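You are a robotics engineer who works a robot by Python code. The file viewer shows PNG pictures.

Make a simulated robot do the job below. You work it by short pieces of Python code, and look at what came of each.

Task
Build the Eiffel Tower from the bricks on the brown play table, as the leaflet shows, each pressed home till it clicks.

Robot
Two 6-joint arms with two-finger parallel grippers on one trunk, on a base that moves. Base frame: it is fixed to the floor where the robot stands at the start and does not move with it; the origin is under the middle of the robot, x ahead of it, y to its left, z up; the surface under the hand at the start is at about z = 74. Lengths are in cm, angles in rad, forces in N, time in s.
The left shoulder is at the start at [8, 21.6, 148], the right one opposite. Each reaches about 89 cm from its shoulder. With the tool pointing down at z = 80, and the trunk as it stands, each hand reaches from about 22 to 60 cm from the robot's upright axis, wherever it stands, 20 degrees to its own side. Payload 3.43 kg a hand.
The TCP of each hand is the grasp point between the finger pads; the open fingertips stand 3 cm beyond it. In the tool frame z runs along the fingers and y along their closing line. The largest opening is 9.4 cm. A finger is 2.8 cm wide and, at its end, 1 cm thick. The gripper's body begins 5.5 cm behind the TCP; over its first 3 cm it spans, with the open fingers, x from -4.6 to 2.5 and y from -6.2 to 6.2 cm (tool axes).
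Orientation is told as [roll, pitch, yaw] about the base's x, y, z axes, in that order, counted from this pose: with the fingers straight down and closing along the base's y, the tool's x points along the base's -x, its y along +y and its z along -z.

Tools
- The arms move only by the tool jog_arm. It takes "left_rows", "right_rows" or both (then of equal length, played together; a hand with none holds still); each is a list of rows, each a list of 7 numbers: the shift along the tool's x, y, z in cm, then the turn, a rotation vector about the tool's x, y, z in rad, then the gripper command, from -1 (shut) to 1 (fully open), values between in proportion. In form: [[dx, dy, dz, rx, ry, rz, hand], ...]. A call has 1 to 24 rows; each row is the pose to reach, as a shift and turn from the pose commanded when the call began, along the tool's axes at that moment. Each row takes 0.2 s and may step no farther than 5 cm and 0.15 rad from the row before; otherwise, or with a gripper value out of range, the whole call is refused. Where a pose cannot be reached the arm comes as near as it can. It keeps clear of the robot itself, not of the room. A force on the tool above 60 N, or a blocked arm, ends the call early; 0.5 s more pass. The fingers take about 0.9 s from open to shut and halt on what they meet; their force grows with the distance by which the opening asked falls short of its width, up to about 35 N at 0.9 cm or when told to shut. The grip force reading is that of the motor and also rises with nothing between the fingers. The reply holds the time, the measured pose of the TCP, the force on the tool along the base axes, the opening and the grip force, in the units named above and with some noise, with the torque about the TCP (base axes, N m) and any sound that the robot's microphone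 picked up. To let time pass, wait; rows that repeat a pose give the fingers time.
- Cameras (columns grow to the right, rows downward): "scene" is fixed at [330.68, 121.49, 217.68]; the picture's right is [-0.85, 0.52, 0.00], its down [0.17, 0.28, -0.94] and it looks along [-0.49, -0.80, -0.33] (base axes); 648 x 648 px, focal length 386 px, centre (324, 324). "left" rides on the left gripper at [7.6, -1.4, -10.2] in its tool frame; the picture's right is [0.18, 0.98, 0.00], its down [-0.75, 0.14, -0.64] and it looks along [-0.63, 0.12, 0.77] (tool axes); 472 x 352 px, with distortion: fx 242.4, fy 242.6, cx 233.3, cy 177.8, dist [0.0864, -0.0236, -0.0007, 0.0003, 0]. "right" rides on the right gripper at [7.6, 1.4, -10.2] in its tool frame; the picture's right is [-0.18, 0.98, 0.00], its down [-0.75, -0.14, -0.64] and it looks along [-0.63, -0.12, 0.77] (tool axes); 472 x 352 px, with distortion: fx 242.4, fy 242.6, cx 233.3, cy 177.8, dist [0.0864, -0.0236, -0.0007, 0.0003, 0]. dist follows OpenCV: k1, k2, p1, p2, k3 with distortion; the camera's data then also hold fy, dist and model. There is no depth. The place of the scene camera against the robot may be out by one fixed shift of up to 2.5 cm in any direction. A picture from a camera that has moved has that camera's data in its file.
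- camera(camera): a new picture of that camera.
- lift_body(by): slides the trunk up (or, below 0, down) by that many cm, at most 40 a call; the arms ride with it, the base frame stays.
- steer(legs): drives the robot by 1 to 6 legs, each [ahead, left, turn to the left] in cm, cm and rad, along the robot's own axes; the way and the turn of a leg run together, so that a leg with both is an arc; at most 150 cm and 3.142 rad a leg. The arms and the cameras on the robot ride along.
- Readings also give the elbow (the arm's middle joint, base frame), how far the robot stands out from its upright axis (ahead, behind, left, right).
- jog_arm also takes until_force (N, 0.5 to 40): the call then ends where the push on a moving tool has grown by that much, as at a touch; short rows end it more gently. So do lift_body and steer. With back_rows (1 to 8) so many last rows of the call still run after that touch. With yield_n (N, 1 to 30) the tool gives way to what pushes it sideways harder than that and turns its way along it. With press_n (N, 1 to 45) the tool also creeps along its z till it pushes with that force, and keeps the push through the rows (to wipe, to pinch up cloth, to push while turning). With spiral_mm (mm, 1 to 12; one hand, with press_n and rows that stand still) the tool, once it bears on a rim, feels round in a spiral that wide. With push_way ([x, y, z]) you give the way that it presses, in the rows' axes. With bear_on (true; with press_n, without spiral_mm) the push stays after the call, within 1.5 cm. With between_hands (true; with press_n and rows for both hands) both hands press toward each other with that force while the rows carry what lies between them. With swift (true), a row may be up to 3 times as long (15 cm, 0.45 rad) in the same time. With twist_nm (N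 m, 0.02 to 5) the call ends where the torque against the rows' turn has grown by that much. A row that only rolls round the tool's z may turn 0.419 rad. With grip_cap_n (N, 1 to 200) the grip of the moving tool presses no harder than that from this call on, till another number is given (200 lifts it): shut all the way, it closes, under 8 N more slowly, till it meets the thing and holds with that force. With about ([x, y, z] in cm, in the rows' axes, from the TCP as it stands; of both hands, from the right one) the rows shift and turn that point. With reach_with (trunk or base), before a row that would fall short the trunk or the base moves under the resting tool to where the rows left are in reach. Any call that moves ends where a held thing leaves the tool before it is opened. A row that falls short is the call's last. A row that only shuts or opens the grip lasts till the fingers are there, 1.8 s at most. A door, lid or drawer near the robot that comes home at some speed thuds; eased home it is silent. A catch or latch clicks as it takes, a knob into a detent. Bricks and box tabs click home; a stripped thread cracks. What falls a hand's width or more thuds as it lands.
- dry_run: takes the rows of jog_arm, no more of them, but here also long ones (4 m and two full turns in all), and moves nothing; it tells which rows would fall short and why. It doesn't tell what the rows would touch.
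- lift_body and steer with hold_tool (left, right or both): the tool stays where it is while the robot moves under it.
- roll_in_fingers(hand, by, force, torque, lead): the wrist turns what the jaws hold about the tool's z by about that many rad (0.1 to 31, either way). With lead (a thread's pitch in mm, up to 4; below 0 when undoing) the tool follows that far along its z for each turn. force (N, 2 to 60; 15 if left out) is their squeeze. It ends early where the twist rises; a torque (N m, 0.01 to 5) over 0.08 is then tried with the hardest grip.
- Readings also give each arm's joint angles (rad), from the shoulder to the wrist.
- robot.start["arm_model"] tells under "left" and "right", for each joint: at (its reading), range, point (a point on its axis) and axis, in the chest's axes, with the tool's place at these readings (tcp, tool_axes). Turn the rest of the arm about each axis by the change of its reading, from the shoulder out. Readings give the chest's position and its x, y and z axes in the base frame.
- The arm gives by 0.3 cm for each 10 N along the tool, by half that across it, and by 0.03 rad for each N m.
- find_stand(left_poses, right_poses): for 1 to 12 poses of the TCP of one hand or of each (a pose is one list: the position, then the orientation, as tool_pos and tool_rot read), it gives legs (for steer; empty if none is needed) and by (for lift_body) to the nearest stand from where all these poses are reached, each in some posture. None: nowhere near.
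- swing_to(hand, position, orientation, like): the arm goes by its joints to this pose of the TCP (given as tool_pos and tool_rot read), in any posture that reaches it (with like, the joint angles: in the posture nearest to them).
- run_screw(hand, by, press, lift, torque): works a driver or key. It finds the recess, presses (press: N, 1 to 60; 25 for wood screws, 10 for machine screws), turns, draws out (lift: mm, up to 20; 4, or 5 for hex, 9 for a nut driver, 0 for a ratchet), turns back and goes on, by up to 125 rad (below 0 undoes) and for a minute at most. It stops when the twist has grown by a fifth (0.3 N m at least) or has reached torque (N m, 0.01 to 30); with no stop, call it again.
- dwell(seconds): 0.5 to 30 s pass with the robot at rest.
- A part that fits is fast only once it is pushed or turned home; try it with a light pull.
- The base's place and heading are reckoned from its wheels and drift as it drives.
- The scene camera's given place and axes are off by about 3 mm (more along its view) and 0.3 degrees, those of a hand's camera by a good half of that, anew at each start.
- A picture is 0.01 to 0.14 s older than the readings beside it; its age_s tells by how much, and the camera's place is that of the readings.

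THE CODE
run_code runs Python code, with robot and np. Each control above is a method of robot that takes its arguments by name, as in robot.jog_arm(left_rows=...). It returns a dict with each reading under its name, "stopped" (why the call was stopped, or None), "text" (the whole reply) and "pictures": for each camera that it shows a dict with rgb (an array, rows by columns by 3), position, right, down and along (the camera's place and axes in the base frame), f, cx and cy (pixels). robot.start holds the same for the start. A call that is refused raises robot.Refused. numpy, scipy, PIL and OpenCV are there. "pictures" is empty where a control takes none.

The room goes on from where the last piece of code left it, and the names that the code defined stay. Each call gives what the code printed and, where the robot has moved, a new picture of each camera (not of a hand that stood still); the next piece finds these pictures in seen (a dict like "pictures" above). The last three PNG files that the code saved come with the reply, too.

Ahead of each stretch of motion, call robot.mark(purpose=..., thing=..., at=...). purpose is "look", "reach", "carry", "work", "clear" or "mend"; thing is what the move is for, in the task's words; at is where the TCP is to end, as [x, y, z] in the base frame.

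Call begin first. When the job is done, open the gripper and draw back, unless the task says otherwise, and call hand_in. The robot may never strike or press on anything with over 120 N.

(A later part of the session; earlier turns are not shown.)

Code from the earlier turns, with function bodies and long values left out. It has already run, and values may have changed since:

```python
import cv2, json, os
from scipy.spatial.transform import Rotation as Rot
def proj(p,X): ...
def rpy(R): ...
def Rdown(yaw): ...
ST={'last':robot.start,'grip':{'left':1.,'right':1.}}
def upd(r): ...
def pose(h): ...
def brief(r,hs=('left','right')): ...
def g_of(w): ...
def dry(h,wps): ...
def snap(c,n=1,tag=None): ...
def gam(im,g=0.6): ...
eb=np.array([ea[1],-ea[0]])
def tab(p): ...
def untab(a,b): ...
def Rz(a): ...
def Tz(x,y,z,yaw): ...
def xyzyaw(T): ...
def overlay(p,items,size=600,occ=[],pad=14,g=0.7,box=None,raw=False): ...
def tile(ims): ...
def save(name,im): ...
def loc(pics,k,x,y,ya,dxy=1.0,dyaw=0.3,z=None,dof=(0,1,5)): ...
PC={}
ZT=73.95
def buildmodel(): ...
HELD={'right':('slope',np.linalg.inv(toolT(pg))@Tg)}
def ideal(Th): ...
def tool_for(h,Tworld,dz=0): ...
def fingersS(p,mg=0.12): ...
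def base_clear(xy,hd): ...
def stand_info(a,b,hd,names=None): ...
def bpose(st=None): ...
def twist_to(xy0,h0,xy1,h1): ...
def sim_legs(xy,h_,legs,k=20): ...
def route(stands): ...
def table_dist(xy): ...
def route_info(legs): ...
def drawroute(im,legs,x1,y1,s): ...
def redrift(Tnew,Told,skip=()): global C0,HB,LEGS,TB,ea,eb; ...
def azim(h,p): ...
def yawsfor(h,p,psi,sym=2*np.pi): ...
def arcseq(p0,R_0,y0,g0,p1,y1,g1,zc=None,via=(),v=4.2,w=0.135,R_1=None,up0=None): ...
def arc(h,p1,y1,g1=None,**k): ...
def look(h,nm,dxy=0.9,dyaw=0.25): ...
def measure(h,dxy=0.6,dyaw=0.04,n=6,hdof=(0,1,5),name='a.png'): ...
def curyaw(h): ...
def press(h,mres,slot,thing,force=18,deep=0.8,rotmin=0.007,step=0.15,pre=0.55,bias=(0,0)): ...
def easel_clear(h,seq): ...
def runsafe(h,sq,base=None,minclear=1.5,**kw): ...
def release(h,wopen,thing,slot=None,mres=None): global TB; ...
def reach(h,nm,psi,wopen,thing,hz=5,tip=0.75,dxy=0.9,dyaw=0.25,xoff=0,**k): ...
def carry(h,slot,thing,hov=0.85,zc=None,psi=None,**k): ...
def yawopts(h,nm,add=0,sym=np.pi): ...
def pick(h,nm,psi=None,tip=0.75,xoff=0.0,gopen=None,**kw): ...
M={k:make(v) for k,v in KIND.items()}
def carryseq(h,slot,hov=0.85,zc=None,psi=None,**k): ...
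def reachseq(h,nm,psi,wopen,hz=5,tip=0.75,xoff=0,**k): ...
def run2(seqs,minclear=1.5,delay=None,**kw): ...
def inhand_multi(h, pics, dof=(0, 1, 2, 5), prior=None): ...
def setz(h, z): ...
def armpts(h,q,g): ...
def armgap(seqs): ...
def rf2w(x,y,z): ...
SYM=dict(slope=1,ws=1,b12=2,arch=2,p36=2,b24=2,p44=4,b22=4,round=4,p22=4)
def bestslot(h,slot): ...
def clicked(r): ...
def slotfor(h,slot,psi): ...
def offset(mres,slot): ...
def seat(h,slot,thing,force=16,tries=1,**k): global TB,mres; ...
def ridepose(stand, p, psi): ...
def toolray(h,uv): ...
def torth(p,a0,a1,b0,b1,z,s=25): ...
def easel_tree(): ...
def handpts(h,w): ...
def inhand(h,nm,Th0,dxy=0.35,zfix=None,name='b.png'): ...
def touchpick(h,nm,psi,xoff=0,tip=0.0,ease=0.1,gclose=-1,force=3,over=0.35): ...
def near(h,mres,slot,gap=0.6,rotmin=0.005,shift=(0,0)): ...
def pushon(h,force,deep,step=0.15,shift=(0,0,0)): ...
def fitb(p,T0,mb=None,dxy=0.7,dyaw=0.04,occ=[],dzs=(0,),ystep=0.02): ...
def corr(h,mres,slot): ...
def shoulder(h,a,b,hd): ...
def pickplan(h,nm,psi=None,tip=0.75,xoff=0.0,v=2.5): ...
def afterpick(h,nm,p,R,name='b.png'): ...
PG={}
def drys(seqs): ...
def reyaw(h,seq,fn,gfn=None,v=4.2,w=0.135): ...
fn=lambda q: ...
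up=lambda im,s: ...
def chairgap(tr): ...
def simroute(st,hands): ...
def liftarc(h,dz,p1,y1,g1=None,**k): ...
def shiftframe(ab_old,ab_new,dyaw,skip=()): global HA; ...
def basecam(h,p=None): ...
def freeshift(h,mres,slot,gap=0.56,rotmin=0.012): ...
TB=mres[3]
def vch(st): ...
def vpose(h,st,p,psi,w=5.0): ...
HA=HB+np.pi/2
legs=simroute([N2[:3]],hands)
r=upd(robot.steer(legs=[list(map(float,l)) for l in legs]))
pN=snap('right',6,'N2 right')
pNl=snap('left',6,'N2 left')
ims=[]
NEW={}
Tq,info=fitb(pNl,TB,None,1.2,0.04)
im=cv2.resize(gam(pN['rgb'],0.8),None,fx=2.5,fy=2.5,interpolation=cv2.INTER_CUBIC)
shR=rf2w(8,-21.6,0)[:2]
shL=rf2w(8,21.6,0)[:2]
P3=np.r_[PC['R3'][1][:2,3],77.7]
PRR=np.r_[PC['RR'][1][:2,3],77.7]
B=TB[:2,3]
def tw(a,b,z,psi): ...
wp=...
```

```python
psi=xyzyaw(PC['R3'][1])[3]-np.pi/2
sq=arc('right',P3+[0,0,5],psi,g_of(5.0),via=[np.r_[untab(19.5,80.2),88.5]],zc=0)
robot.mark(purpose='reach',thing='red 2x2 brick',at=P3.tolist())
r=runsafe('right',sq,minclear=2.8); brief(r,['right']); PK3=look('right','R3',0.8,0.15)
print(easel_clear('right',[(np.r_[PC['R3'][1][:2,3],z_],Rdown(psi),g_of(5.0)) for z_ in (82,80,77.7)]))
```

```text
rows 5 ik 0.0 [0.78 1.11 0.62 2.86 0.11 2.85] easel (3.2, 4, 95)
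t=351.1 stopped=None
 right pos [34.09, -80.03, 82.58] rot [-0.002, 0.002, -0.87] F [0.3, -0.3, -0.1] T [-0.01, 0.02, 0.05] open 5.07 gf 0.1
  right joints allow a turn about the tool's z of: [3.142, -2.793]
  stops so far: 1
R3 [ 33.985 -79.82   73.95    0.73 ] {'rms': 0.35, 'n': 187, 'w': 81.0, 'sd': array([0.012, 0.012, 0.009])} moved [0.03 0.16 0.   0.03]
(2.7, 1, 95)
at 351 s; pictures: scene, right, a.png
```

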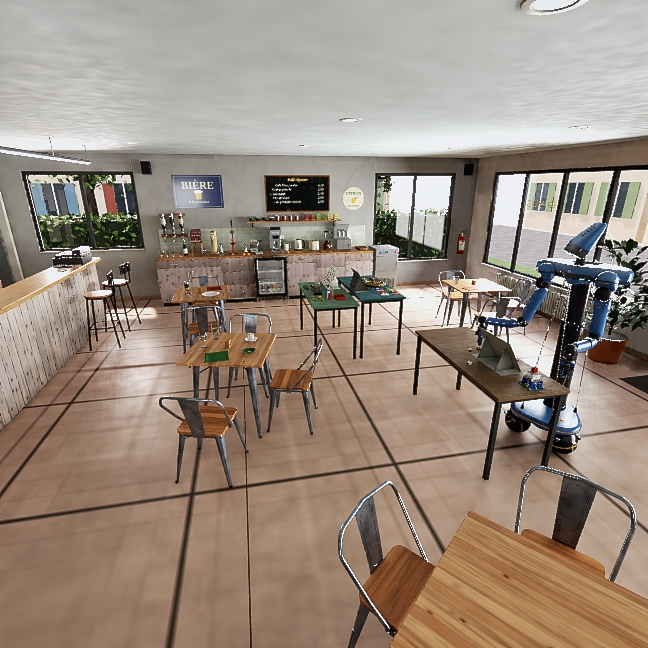

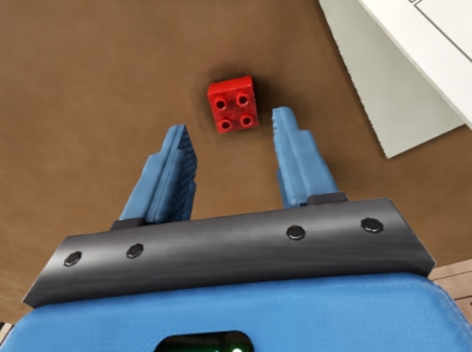

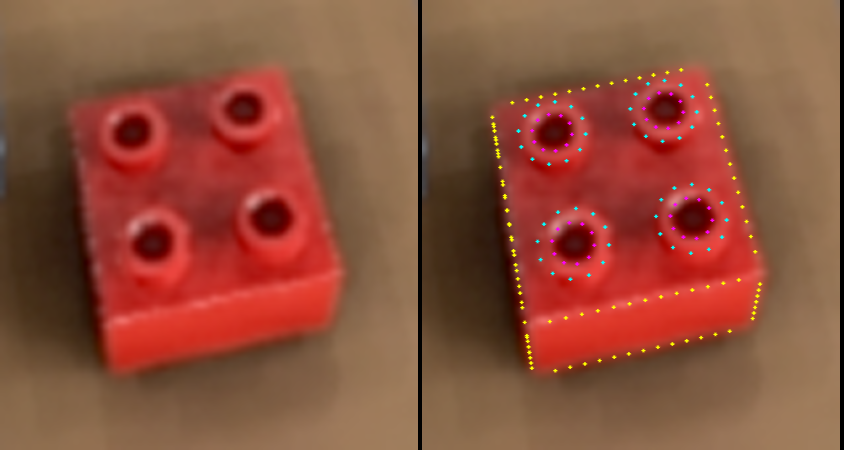

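```python
PG['right']=pick('right','R3',tip=0.75,xoff=0.0,base=basecam('right',PK3))
sR3=slotfor('right',Tz(0,0,15.36,0),-0.41); hp,hR=tool_for('right',TB@sR3,1.0); y1=yawsfor('right',hp,rpy(hR)[2])[0]; print(hp,y1)
via=[np.r_[pose('right')[0][:2],84.5],np.r_[untab(16,77),90],np.r_[untab(15.3,64),91],np.r_[untab(15,45),91.8],np.r_[untab(19.5,24),95],np.r_[hp[:2],95.3]]
s0=arc('right',hp,curyaw('right'),via=via,zc=0); y0=curyaw('right')
sq=reyaw('right',s0,lambda q:y0+(y1-y0)*np.clip((80-tab(q)[1])/12,0,1))
t=drys({'right':sq}); print(t,armgap({'right':sq}),[(tab(p).round(0).tolist(),round(float(p[2]),1)) for p,R,g in sq])
assert 'every row' in t and ST['last']['right_opening']>2.8
robot.mark(purpose='carry',thing='red 2x2 brick',at=(hp-[0,0,1.0]).tolist())
r=runsafe('right',sq,minclear=2.5); brief(r,['right'])
mres=measure('right',1.2,0.04); print(offset(mres,sR3))
Th,_=inhand_multi('right',[PG['right'],mres[0]],(0,1,2,5))
```

```text
t=353.0 stopped=None
 right pos [34.27, -80.06, 77.79] rot [0.001, -0.004, -0.837] F [-0.4, -0.1, -0.3] T [0.0, -0.02, -0.04] open 3.01 gf 35.2
  left_mean force: [0.0, -0.02, -0.28]
  right_mean force: [-0.01, -0.09, -0.03]
  right joints allow a turn about the tool's z of: [3.142, -2.793]
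  stops so far: 1
in hand [ 0.039 -0.101  3.872] turn [0.001 0.004 0.011] {'rms': 0.38, 'n': 142, 'w': 48.0, 'sd': array([0.013, 0.014, 0.011])} 
 z free [ 0.107 -0.08   3.744] {'rms': 0.32, 'n': 142, 'w': 54.0, 'sd': array([0.022, 0.038, 0.073, 0.01 ])}
[ 61.23967856 -16.07004611  94.18222945] -0.41750944105399446
every row is in reach (9.7, 18, (np.int64(115), np.int64(112))) [([24.0, 80.0], 79.9), ([23.0, 80.0], 83.9), ([20.0, 79.0], 86.9), ([18.0, 77.0], 88.9), ([16.0, 73.0], 90.1), ([16.0, 69.0], 90.6), ([15.0, 65.0], 90.9), ([15.0, 61.0], 91.1), ([15.0, 57.0], 91.3), ([15.0, 53.0], 91.5), ([15.0, 49.0], 91.7), ([15.0, 45.0], 92.0), ([16.0, 40.0], 92.5), ([17.0, 36.0], 93.1), ([18.0, 32.0], 93.7), ([19.0, 28.0], 94.3), ([20.0, 24.0], 94.7), ([21.0, 21.0], 95.0), ([22.0, 17.0], 95.2), ([24.0, 13.0], 95.1), ([24.0, 11.0], 94.2)]
rows 21 ik 0.0 [0.8  0.9  0.41 2.86 0.03 2.06] easel (2.8, 0, 95)
t=357.7 stopped=None
 right pos [60.89, -16.08, 94.45] rot [0.008, 0.004, -0.415] F [0.5, 0.8, -0.1] T [0.03, -0.01, 0.01] open 3.01 gf 34.8
  right joints allow a turn about the tool's z of: [1.92, -3.84]
  stops so far: 1
held [ 0.029 -0.092  3.872] turn [0.001 0.004 0.011] {'rms': 0.41, 'n': 142, 'w': 41.0, 'sd': array([0.013, 0.016, 0.013])}
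build [ 61.684 -16.279  74.131   1.138] {'rms': 0.39, 'n': 1455, 'w': 510.0, 'sd': array([0.009, 0.011, 0.032]), 'tilt': array([0.0026, 0.0013])}
held in build [-1.0700e-01  8.7500e-01  1.6587e+01  7.0000e-03] tool tilt [0.0065 0.0037]
[-0.10701975  0.87535732  1.22664876]
in hand [ 0.073 -0.085  3.806] turn [0.001 0.004 0.009] {'rms': 0.38, 'n': 284, 'w': 92.0, 'sd': array([0.033, 0.013, 0.056, 0.008])}
at 358 s; pictures: scene, right, b.png, a.png
```

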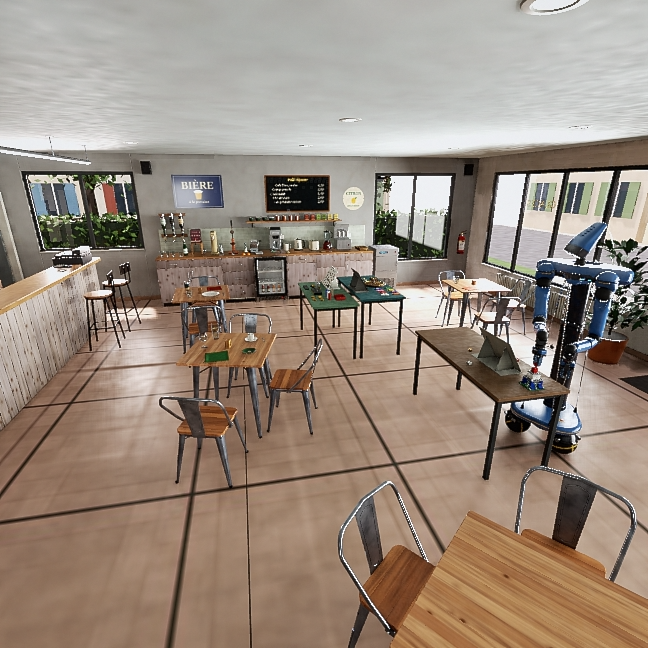

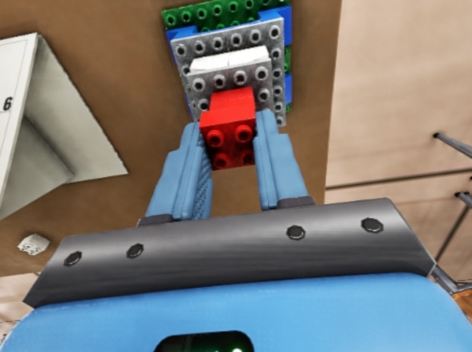

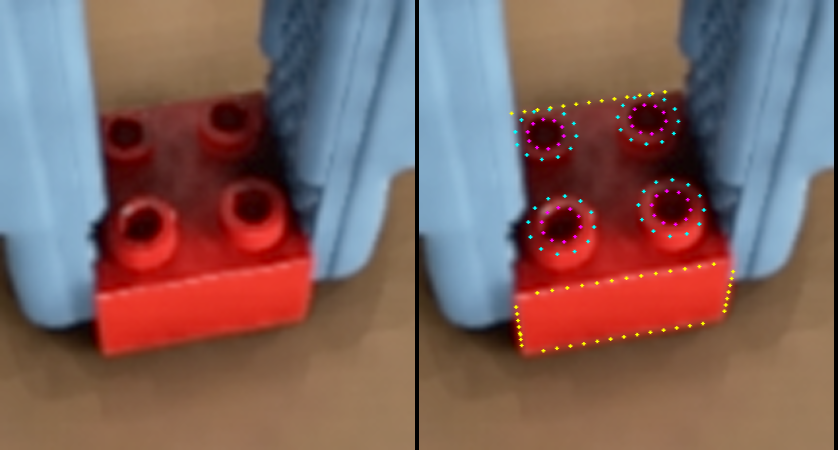

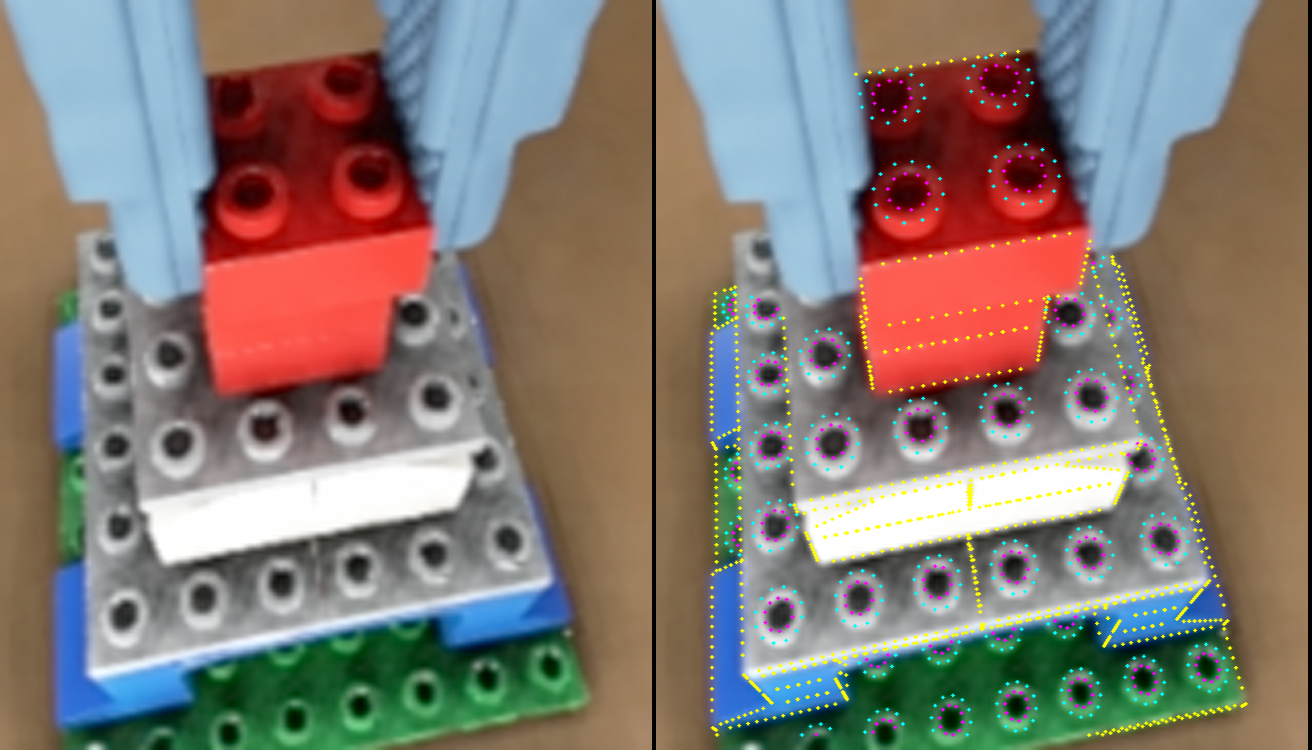

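```python
setz('right',3.85); TB=mres[3]; mres=measure('right',0.3,0.02)
near('right',mres,sR3,gap=0.62,rotmin=0.006); TB=mres[3]; mres=measure('right',0.4,0.02); print(offset(mres,sR3))
Th,_=inhand_multi('right',[PG['right'],mres[0]],(0,1,2,5))
```

```text
held [ 0.043 -0.088  3.85 ] turn [0.001 0.004 0.011] {'rms': 0.41, 'n': 142, 'w': 41.0, 'sd': array([0.013, 0.016, 0.013])}
build [ 61.683 -16.279  74.132   1.138] {'rms': 0.39, 'n': 1455, 'w': 514.0, 'sd': array([0.009, 0.01 , 0.032]), 'tilt': array([0.0027, 0.0014])}
held in build [-1.0400e-01  8.9100e-01  1.6608e+01  8.0000e-03] tool tilt [0.0065 0.0037]
near [ 0.851 -0.246 -1.25 ] [-0.0082  0.     -0.0186]
t=358.8 stopped=None
 right pos [61.85, -16.17, 93.77] rot [-0.007, 0.0, -0.43] F [0.0, -0.1, -0.3] T [0.01, 0.02, 0.01] open 3.01 gf 35.1
  right joints allow a turn about the tool's z of: [1.92, -3.84]
  stops so far: 1
held [ 0.048 -0.081  3.85 ] turn [0.001 0.004 0.013] {'rms': 0.37, 'n': 142, 'w': 52.0, 'sd': array([0.012, 0.014, 0.011])}
build [ 61.754 -16.274  74.018   1.138] {'rms': 0.36, 'n': 1281, 'w': 481.0, 'sd': array([0.011, 0.011, 0.028]), 'tilt': array([0.0022, 0.0011])}
held in build [ 3.6000e-02 -5.2000e-02  1.5927e+01 -1.2000e-02] tool tilt [-0.0053 -0.0048]
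[ 0.03635755 -0.05220768  0.56660085]
in hand [ 0.072 -0.082  3.809] turn [0.001 0.004 0.011] {'rms': 0.36, 'n': 284, 'w': 103.0, 'sd': array([0.03 , 0.012, 0.053, 0.008])}
at 359 s; pictures: scene, right, a.png
```

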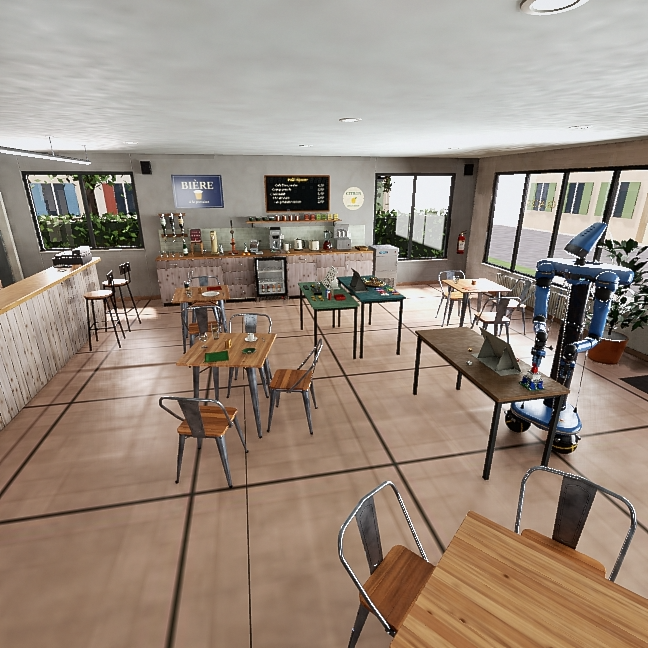

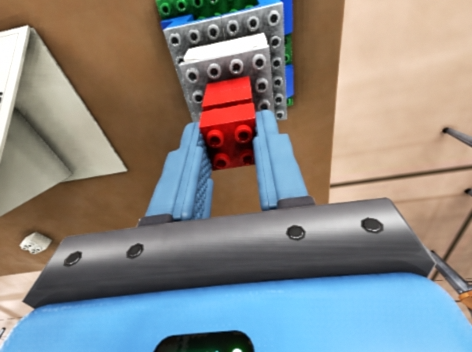

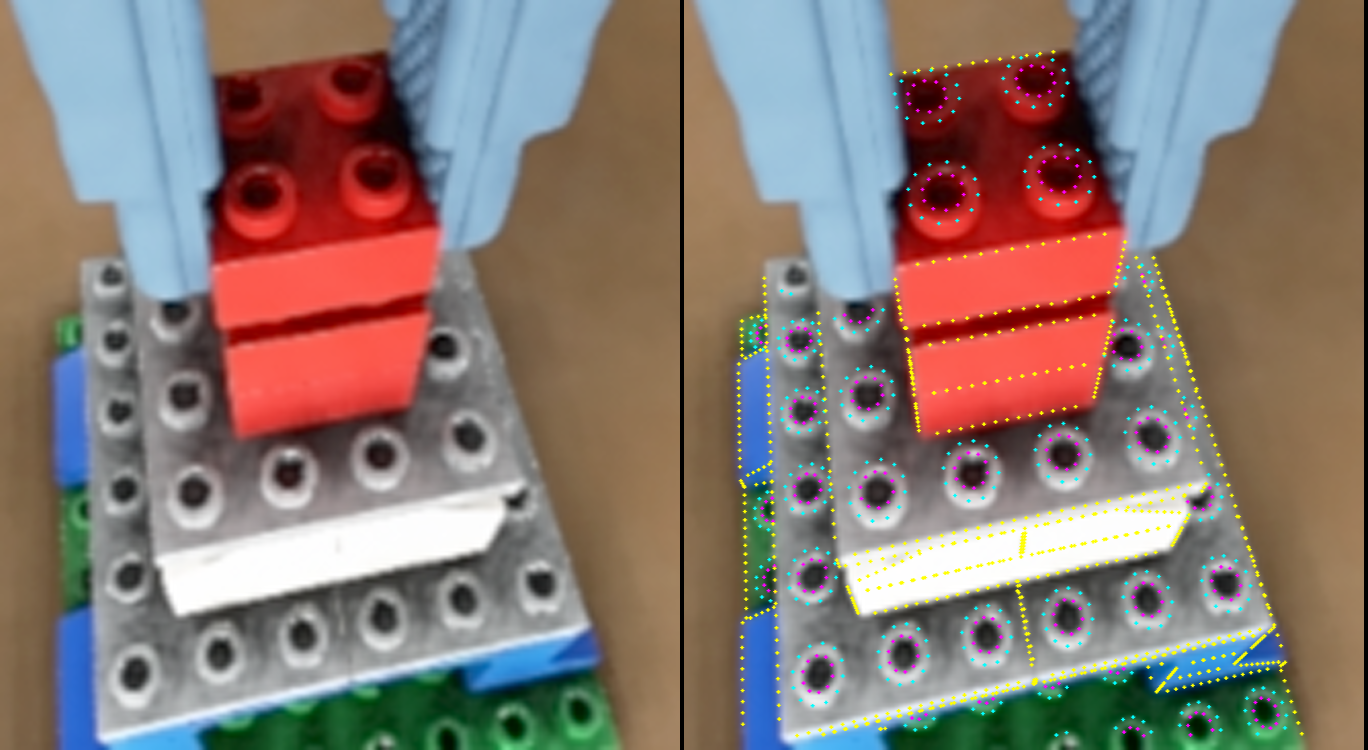

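```python
r=press('right',mres,sR3,'red 2x2 brick',force=29,deep=1.4,rotmin=0.012,bias=TB[:2,:2]@[-0.025,0.02]); TB=mres[3]; mres=measure('right',0.4,0.02); print('OFFSET',offset(mres,sR3).round(3),clicked(r))
```

```text
shift [-0.092 -0.024 -0.567] turn [0. 0. 0.]
t=362.0 stopped=None
 right pos [61.89, -16.15, 93.02] rot [-0.002, -0.005, -0.432] F [-4.1, -4.7, 23.2] T [-0.07, 0.16, 0.02] open 3.01 gf 35.3
  right joints allow a turn about the tool's z of: [1.92, -3.84]
  heard: click
  stops so far: 1
seat [ 61.76 -16.19  93.2 ]
held [ 0.02  -0.084  3.85 ] turn [0.001 0.004 0.021] {'rms': 0.39, 'n': 142, 'w': 43.0, 'sd': array([0.014, 0.015, 0.011])}
build [ 61.711 -16.19   73.907   1.141] {'rms': 0.39, 'n': 1270, 'w': 452.0, 'sd': array([0.011, 0.011, 0.028]), 'tilt': array([0.0018, 0.0012])}
held in build [-0.033 -0.053 15.251 -0.022] tool tilt [-0.0011 -0.0061]
OFFSET [-0.033 -0.053 -0.109] True
at 362 s; pictures: scene, right, a.png
```

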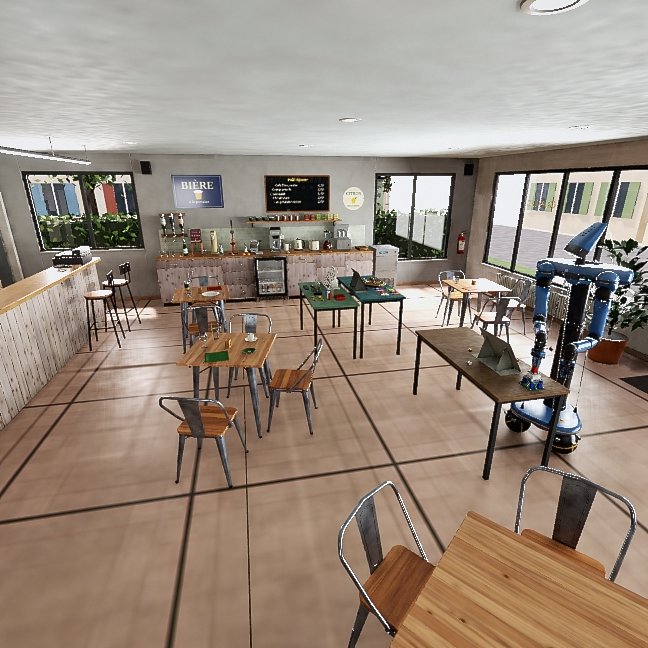

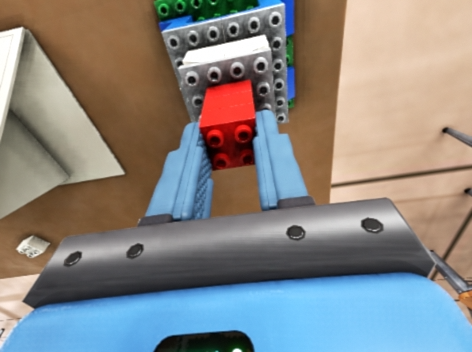

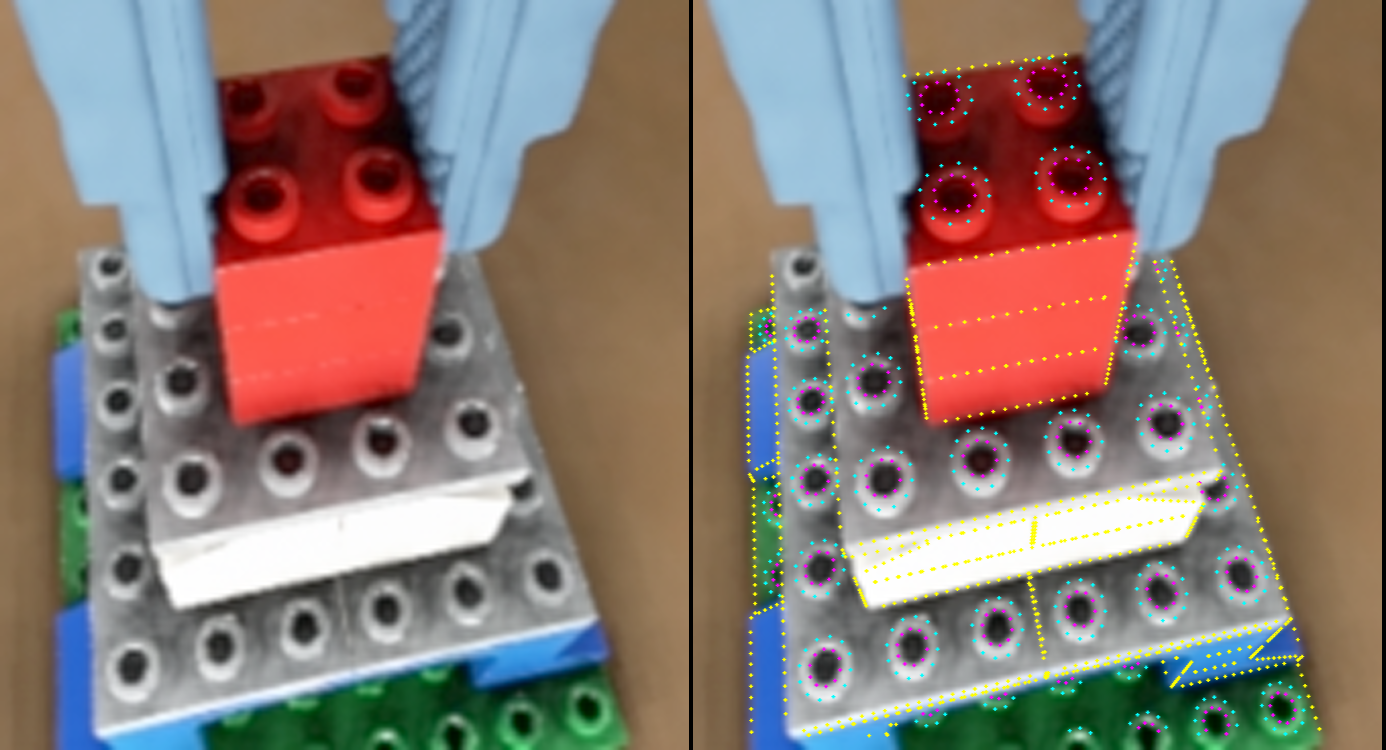

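```python
r=release('right',4.5,'red 2x2 brick',sR3,mres)
print(SYM)
psi=xyzyaw(PC['RR'][1])[3]-np.pi/2; PRR=np.r_[PC['RR'][1][:2,3],77.7]
sq=liftarc('right',2.8,PRR+[0,0,5],psi,g_of(5.0),via=[np.r_[untab(18,24),94.5],np.r_[untab(9,42),88]],zc=0)
t=drys({'right':sq}); print(t,armgap({'right':sq})); assert 'every row' in t
robot.mark(purpose='reach',thing='red round brick',at=PRR.tolist())
r=runsafe('right',sq,minclear=3.5); brief(r,['right']); PKRR=look('right','RR',1.2,0.3)
```

```text
t=363.1 stopped=None
 right pos [61.93, -16.22, 92.6] rot [-0.004, -0.005, -0.432] F [-0.1, 0.9, -0.8] T [-0.01, 0.03, 0.03] open 4.51 gf 0.0
  right joints allow a turn about the tool's z of: [1.92, -3.84]
  stops so far: 1
{'slope': 1, 'ws': 1, 'b12': 2, 'arch': 2, 'p36': 2, 'b24': 2, 'p44': 4, 'b22': 4, 'round': 4, 'p22': 4}
every row is in reach (9.2, 3, (np.int64(115), np.int64(112)))
rows 14 ik 0.0 [1.4  0.63 0.46 2.86 0.06 2.05] easel (7.2, 4, 100)
t=366.3 stopped=None
 right pos [27.93, -46.36, 83.04] rot [0.001, -0.001, -0.395] F [0.0, -0.3, 0.3] T [0.02, 0.04, 0.0] open 4.94 gf 0.0
  right joints allow a turn about the tool's z of: [2.618, -3.316]
  stops so far: 1
RR [ 28.619 -46.147  73.95    1.163] {'rms': 0.29, 'n': 152, 'w': 68.0, 'sd': array([0.014, 0.013, 0.018])} moved [ 0.52  0.3   0.   -0.02]
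at 366 s; pictures: scene, right, a.png
```

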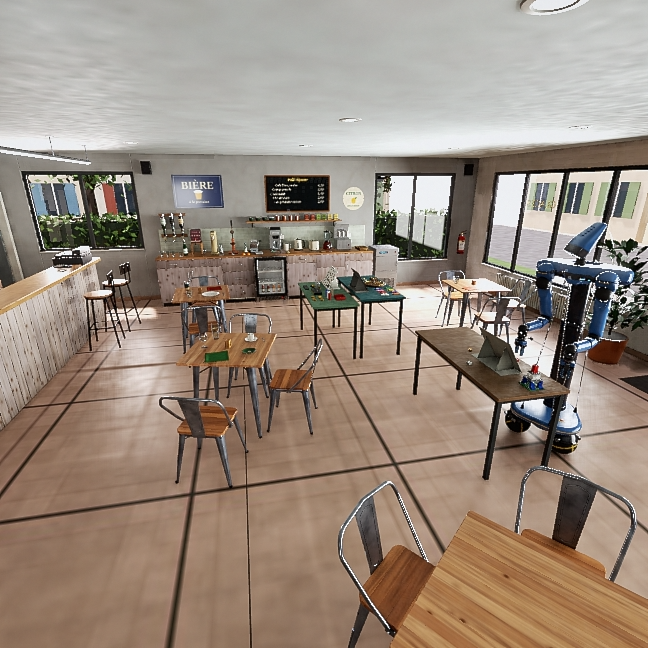

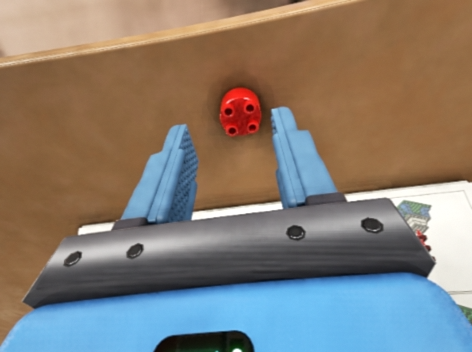

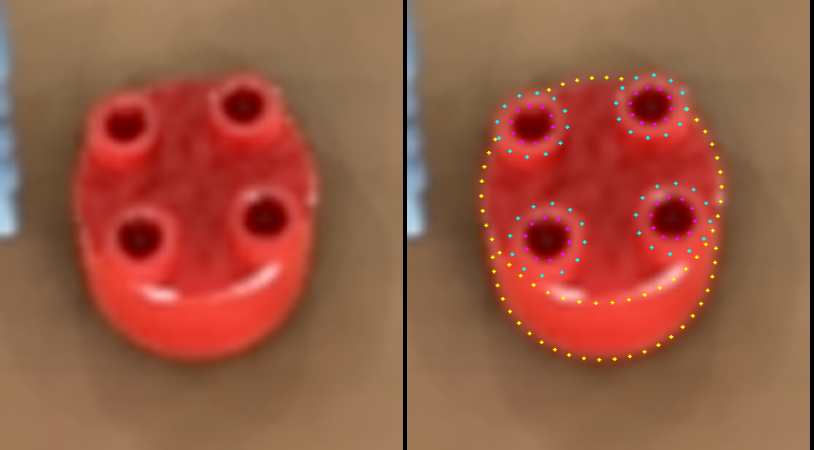

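```python
def corr(h,mres,slot):
    p,Tt,Tw,Tb,Tb4=mres
    tgt=Tb4@slot; d=tgt[:3,3]-Tw[:3,3]
    Ti=Tt@ideal(np.linalg.inv(Tt)@Tw); rv=Rot.from_matrix(tgt[:3,:3]@Ti[:3,:3].T).as_rotvec()
    w=dict(arch=0.4,p36=0.9,b24=0.6,ws=0.6,p44=0.9,round=0.9).get(HELD[h][0],0)
    rv[2]=w*Rot.from_matrix(tgt[:3,:3]@Tw[:3,:3].T).as_rotvec()[2]+(1-w)*rv[2]
    rv[:2]=-rpy(Tt[:3,:3])[:2]@Rz(rpy(Tt[:3,:3])[2])[:2,:2].T   # bring the tool upright
    return d,Rot.from_rotvec(rv).as_matrix()
PG['right']=pick('right','RR',tip=0.6,xoff=0.05,base=basecam('right',PKRR))
sRR=slotfor('right',Tz(0,0,17.28,0),-0.43); hp,hR=tool_for('right',TB@sRR,0.9); y1=yawsfor('right',hp,rpy(hR)[2])[0]; print(hp,y1)
via=[np.r_[pose('right')[0][:2],84],np.r_[untab(10,40),89],np.r_[untab(18.5,23),96.2],np.r_[hp[:2],96.8]]
sq=arc('right',hp,y1,via=via,zc=0)
t=drys({'right':sq}); print(t,armgap({'right':sq}),[(tab(p).round(0).tolist(),round(float(p[2]),1)) for p,R,g in sq])
assert 'every row' in t and ST['last']['right_opening']>2.7
robot.mark(purpose='carry',thing='red round brick',at=(hp-[0,0,0.9]).tolist())
r=runsafe('right',sq,minclear=3.5); brief(r,['right'])
mres=measure('right',0.7,0.04); print(offset(mres,sRR))
Th,_=inhand_multi('right',[PG['right'],mres[0]],(0,1,2,5)); Th6,_=inhand_multi('right',[PG['right'],mres[0]],(0,1,2,3,4,5))
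```

```text
t=368.8 stopped=None
 right pos [28.8, -46.35, 77.52] rot [-0.004, 0.004, -0.412] F [-0.3, 0.4, 0.1] T [-0.03, -0.01, 0.0] open 3.02 gf 35.6
  left_mean force: [0.09, -0.2, 0.1]
  right_mean force: [-0.06, 0.03, 0.13]
  right joints allow a turn about the tool's z of: [2.618, -3.316]
  stops so far: 1
in hand [-0.069 -0.082  3.524] turn [-0.005 -0.003 -0.003] {'rms': 0.32, 'n': 132, 'w': 48.0, 'sd': array([0.012, 0.013, 0.016])} 
 z free [-0.067 -0.081  3.523] {'rms': 0.32, 'n': 132, 'w': 48.0, 'sd': array([0.04 , 0.032, 0.083, 0.016])}
[ 61.68268877 -16.08651237  95.65412675] -0.4302675974478466
every row is in reach (9.5, 10, (np.int64(115), np.int64(112))) [([6.0, 51.0], 79.6), ([6.0, 50.0], 83.4), ([7.0, 47.0], 85.7), ([9.0, 44.0], 87.4), ([10.0, 40.0], 88.9), ([12.0, 37.0], 90.4), ([13.0, 33.0], 91.8), ([15.0, 30.0], 93.3), ([17.0, 26.0], 94.6), ([19.0, 23.0], 95.7), ([20.0, 19.0], 96.3), ([22.0, 16.0], 96.5), ([24.0, 12.0], 96.6), ([25.0, 11.0], 95.7)]
rows 14 ik 0.0 [1.4  0.67 0.45 2.86 0.02 2.05] easel (8.3, 8, 100)
t=372.1 stopped=None
 right pos [61.56, -16.0, 95.63] rot [0.003, 0.002, -0.429] F [0.0, 0.9, -0.5] T [-0.02, 0.02, -0.02] open 3.02 gf 34.9
  right joints allow a turn about the tool's z of: [1.92, -3.84]
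  stops so far: 1
held [-0.055 -0.071  3.524] turn [-0.005 -0.003 -0.01 ] {'rms': 0.34, 'n': 132, 'w': 44.0, 'sd': array([0.013, 0.014, 0.017])}
build [ 61.849 -16.266  73.984   1.138] {'rms': 0.38, 'n': 1502, 'w': 540.0, 'sd': array([0.01 , 0.01 , 0.032]), 'tilt': array([ 0.001 , -0.0018])}
held in build [4.2000e-02 3.3100e-01 1.8029e+01 1.3000e-02] tool tilt [0.0038 0.001 ]
[0.04163589 0.33116552 0.74869865]
in hand [-0.068 -0.079  3.535] turn [-0.005 -0.003 -0.005] {'rms': 0.34, 'n': 264, 'w': 91.0, 'sd': array([0.035, 0.012, 0.06 , 0.012])}
in hand [-0.076 -0.084  3.529] turn [-0.001 -0.008 -0.006] {'rms': 0.34, 'n': 264, 'w': 91.0, 'sd': array([0.036, 0.024, 0.063, 0.011, 0.009, 0.012])}
at 372 s; pictures: scene, right, b.png, a.png
```

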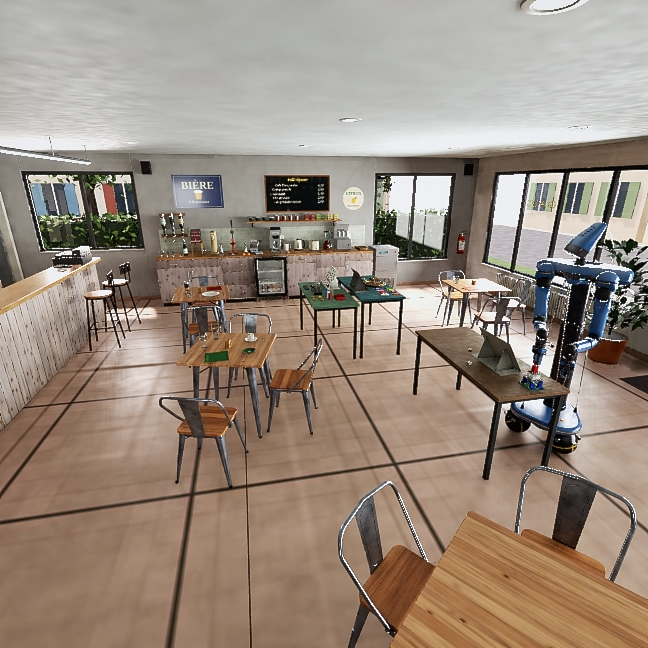

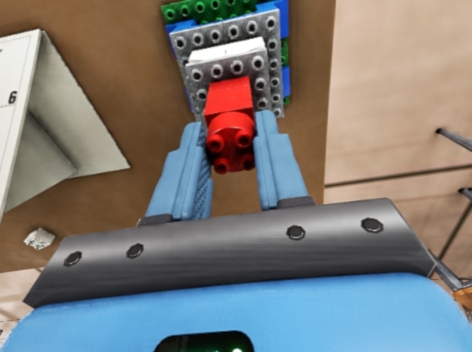

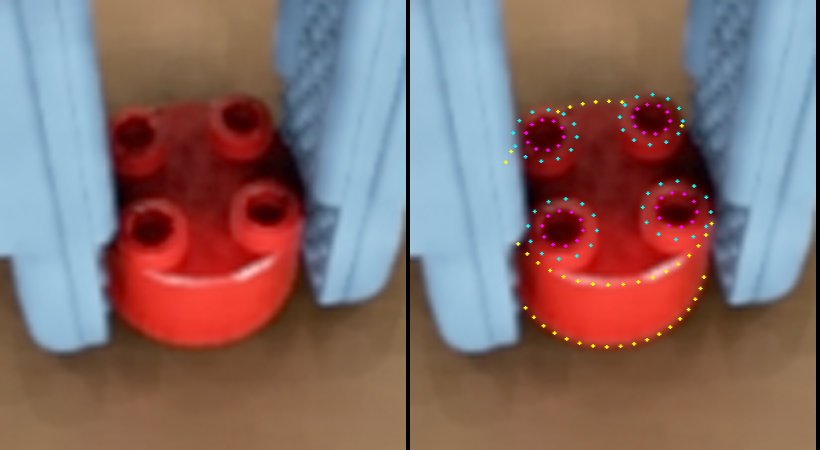

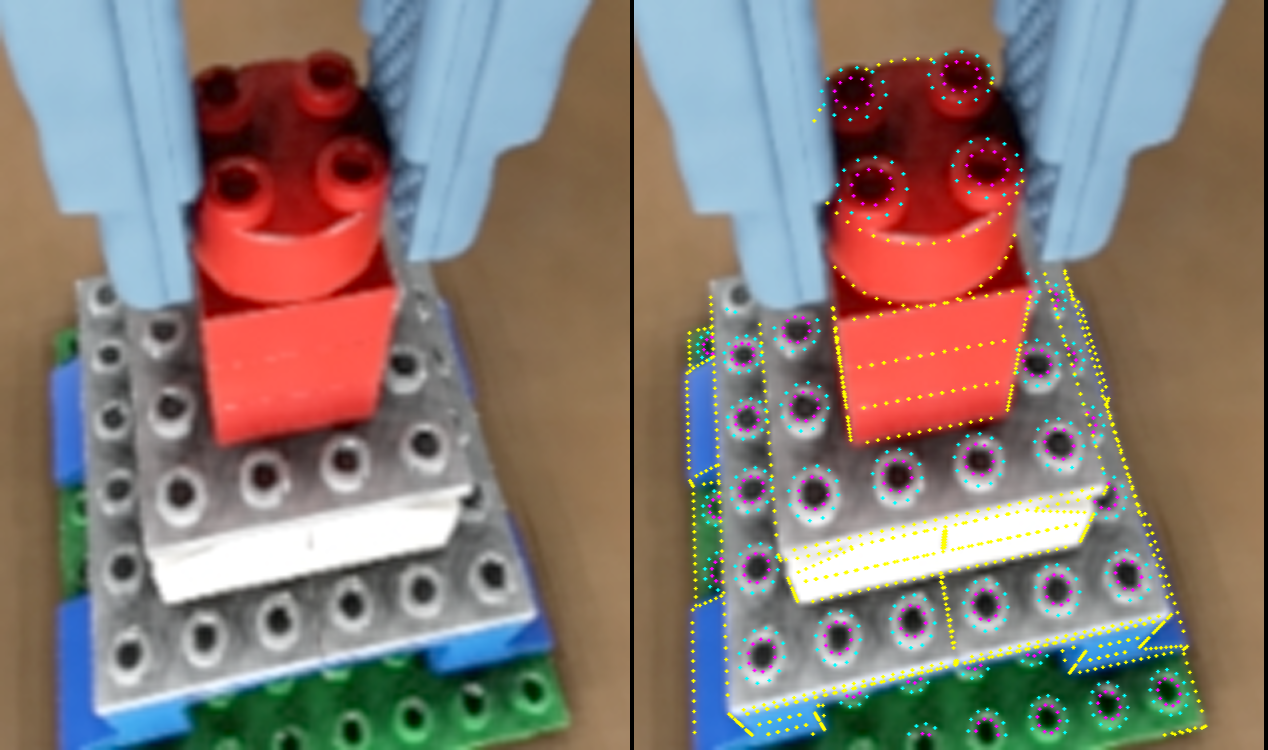

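```python
setz('right',3.50); TB=mres[3]; mres=measure('right',0.3,0.02)
near('right',mres,sRR,gap=0.62,rotmin=0.015,shift=(-0.02,0.03)); TB=mres[3]; mres=measure('right',0.4,0.02); print(offset(mres,sRR))
```

```text
held [-0.039 -0.068  3.5  ] turn [-0.005 -0.003 -0.011] {'rms': 0.34, 'n': 132, 'w': 44.0, 'sd': array([0.013, 0.014, 0.017])}
build [ 61.848 -16.266  73.987   1.138] {'rms': 0.38, 'n': 1502, 'w': 538.0, 'sd': array([0.01 , 0.01 , 0.032]), 'tilt': array([ 0.0008, -0.0021])}
held in build [4.400e-02 3.400e-01 1.805e+01 1.400e-02] tool tilt [0.0038 0.001 ]
near [ 0.257 -0.187 -0.769] [0. 0. 0.]
t=372.7 stopped=None
 right pos [61.8, -16.21, 95.41] rot [0.002, 0.002, -0.429] F [-0.8, 0.7, -0.3] T [0.0, -0.01, -0.01] open 3.02 gf 34.8
  right joints allow a turn about the tool's z of: [1.92, -3.84]
  stops so far: 1
held [-0.049 -0.063  3.5  ] turn [-0.005 -0.003 -0.009] {'rms': 0.36, 'n': 132, 'w': 41.0, 'sd': array([0.013, 0.014, 0.017])}
build [ 61.814 -16.145  73.994   1.139] {'rms': 0.39, 'n': 1457, 'w': 507.0, 'sd': array([0.011, 0.011, 0.032]), 'tilt': array([ 0.0014, -0.0014])}
held in build [-9.0000e-03  7.0000e-02  1.7871e+01  1.3000e-02] tool tilt [0.003  0.0027]
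[-0.00888211  0.07014185  0.59132326]
at 373 s; pictures: scene, a.png
```

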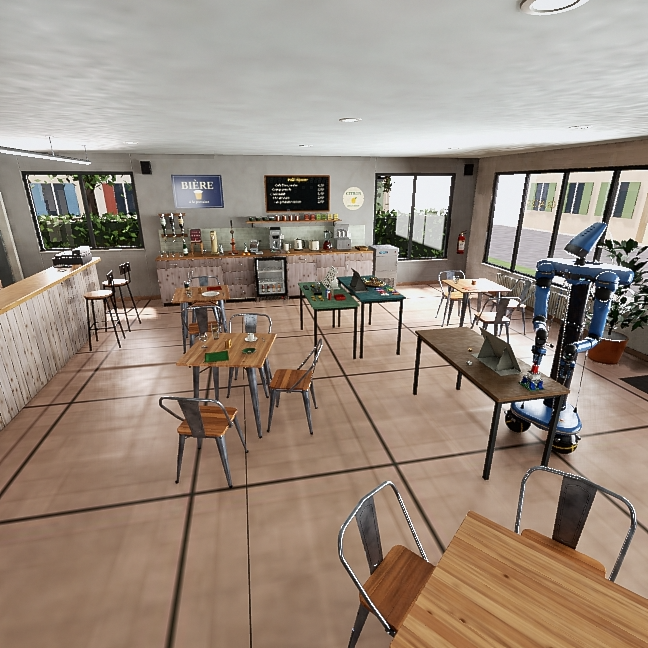

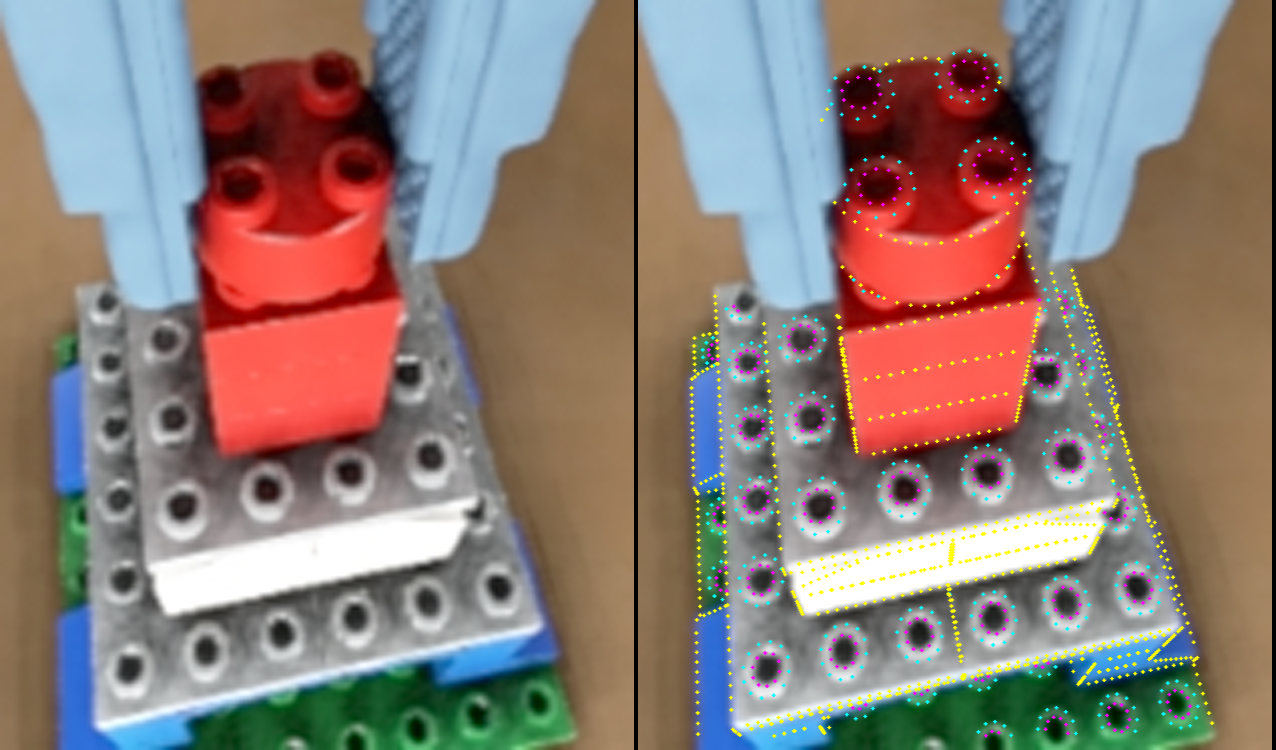

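```python
r=press('right',mres,sRR,'red round brick',force=29,deep=1.4,rotmin=0.015,bias=TB[:2,:2]@[-0.02,0.01]); TB=mres[3]; mres=measure('right',0.4,0.02); print('OFFSET',offset(mres,sRR).round(3),clicked(r))
```

```text
shift [ 0.051 -0.034 -0.591] turn [0. 0. 0.]
t=375.9 stopped=None
 right pos [61.69, -16.19, 94.62] rot [0.004, -0.001, -0.428] F [-2.8, -2.8, 22.4] T [-0.22, 0.21, 0.05] open 3.02 gf 34.9
  right joints allow a turn about the tool's z of: [1.92, -3.84]
  heard: click
  stops so far: 1
seat [ 61.85 -16.24  94.82]
held [-0.042 -0.069  3.5  ] turn [-0.005 -0.003 -0.003] {'rms': 0.36, 'n': 132, 'w': 42.0, 'sd': array([0.013, 0.014, 0.017])}
build [ 61.747 -15.995  74.016   1.146] {'rms': 0.39, 'n': 1387, 'w': 497.0, 'sd': array([0.011, 0.011, 0.031]), 'tilt': array([0.003 , 0.0005])}
held in build [-2.9000e-02  1.1000e-02  1.7191e+01  0.0000e+00] tool tilt [ 0.0022 -0.0014]
OFFSET [-0.029  0.011 -0.089] True
at 376 s; pictures: scene, right, a.png
```

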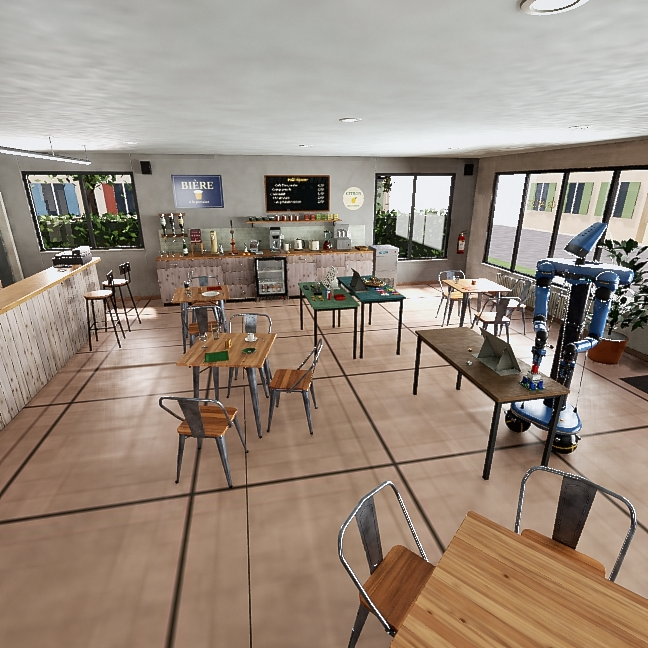

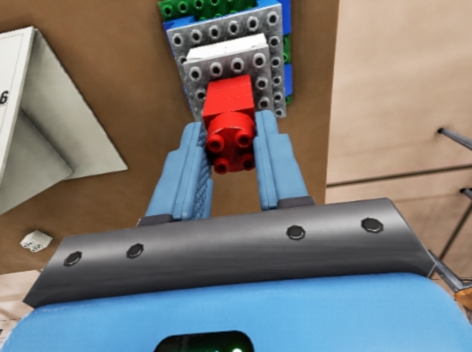

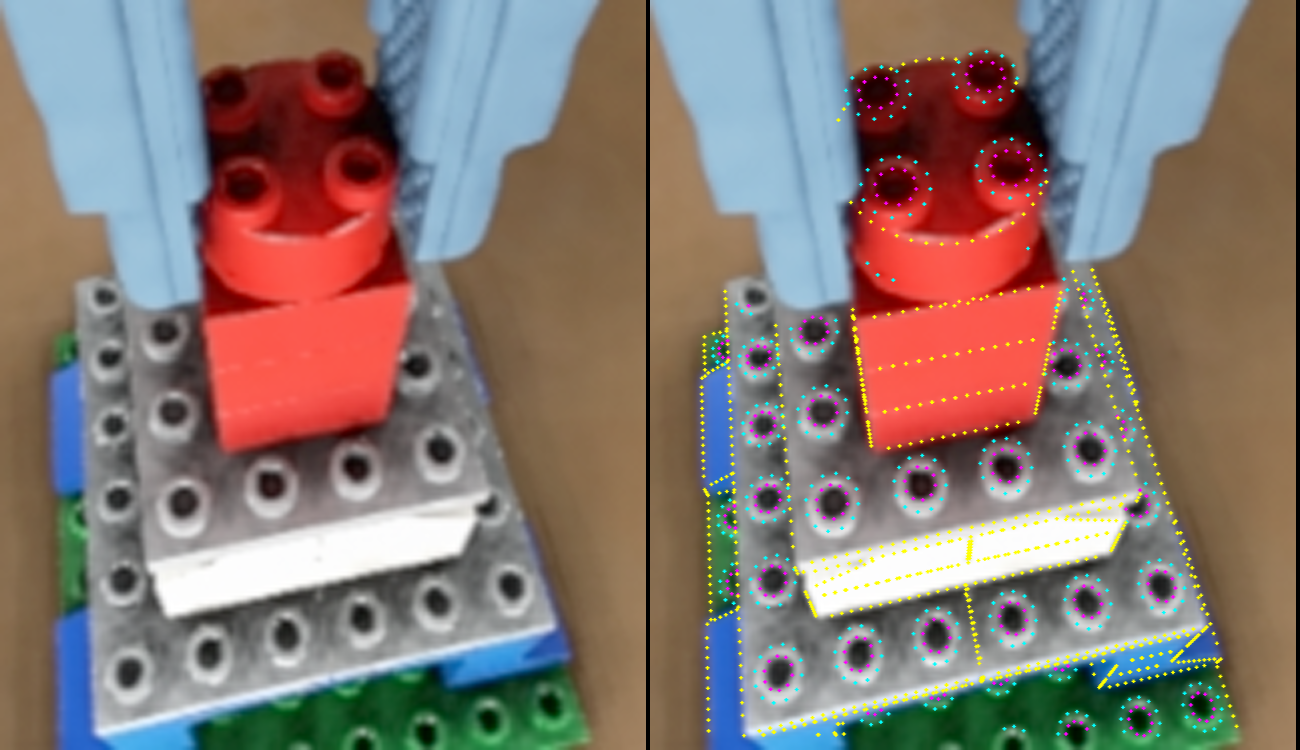

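```python
r=release('right',4.5,'red round brick',sRR,mres)
psiO=HA+np.pi/2; PO=np.r_[PC['Or'][1][:2,3],77.55]; print(tab(PO),psiO)
hov=PO+np.r_[eb*3.0,4.5]; y0=curyaw('right')
s0=liftarc('right',2.8,hov,y0,g_of(5.0),via=[np.r_[untab(17.5,24),96],np.r_[untab(14.5,45),92],np.r_[untab(15.3,64),91],np.r_[untab(16.5,79),90],np.r_[untab(25,84),85.5]],zc=0)
sR=reyaw('right',s0,lambda q:y0+(psiO-y0)*np.clip((tab(q)[1]-13)/(52-13),0,1))
sP22=slotfor('left',Tz(0,0,19.2,0),-0.43); hp,hR=tool_for('left',TB@sP22,1.0); y1=yawsfor('left',hp,rpy(hR)[2])[0]; print(hp,y1)
sL=arc('left',hp,y1,via=[np.r_[untab(7,9),90],np.r_[untab(17.5,10),97.2],np.r_[hp[:2],98.2]],zc=0)
sLd=[(*pose('left'),-1)]*7+sL
print(len(sR),len(sLd),drys({'left':sLd,'right':sR}),armgap({'left':sLd,'right':sR}),easel_clear('right',sR))
print([(tab(p).round(0).tolist(),round(float(p[2]),1)) for p,R,g in sL])
for off in (0.0,0.6):
    ap=[(hov+(PO+np.r_[eb*off,0]-hov)*t,Rdown(psiO),g_of(5.0)) for t in np.linspace(0,1,5)]
    print(off,[easel_clear('right',sR[-3:]+[a_]) for a_ in ap])
```

```text
t=376.8 stopped=None
 right pos [61.58, -16.18, 94.48] rot [0.004, -0.001, -0.428] F [0.5, 0.4, 0.2] T [-0.01, 0.0, 0.01] open 4.55 gf 0.1
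  right joints allow a turn about the tool's z of: [1.92, -3.84]
  stops so far: 1
[32.93094681 79.37625835] 1.1791095393306947
[ 61.76707053 -16.00576659  97.23769716] -0.42463395114660024
25 16 every row is in reach (9.7, 2, (np.int64(115), np.int64(112))) (4.1, 18, 100)
[([0.0, 9.0], 83.6), ([3.0, 9.0], 86.4), ([6.0, 9.0], 89.0), ([9.0, 9.0], 91.5), ([13.0, 10.0], 93.8), ([16.0, 10.0], 95.8), ([20.0, 10.0], 97.3), ([23.0, 11.0], 97.9), ([25.0, 11.0], 97.2)]
0.0 [(4.4, 2, 117), (3.5, 3, 117), (2.6, 3, 117), (1.8, 3, 117), (1.0, 3, 117)]
0.6 [(4.4, 2, 117), (3.6, 3, 117), (2.9, 3, 117), (2.2, 3, 117), (1.6, 3, 117)]
at 377 s; pictures: scene, right
```

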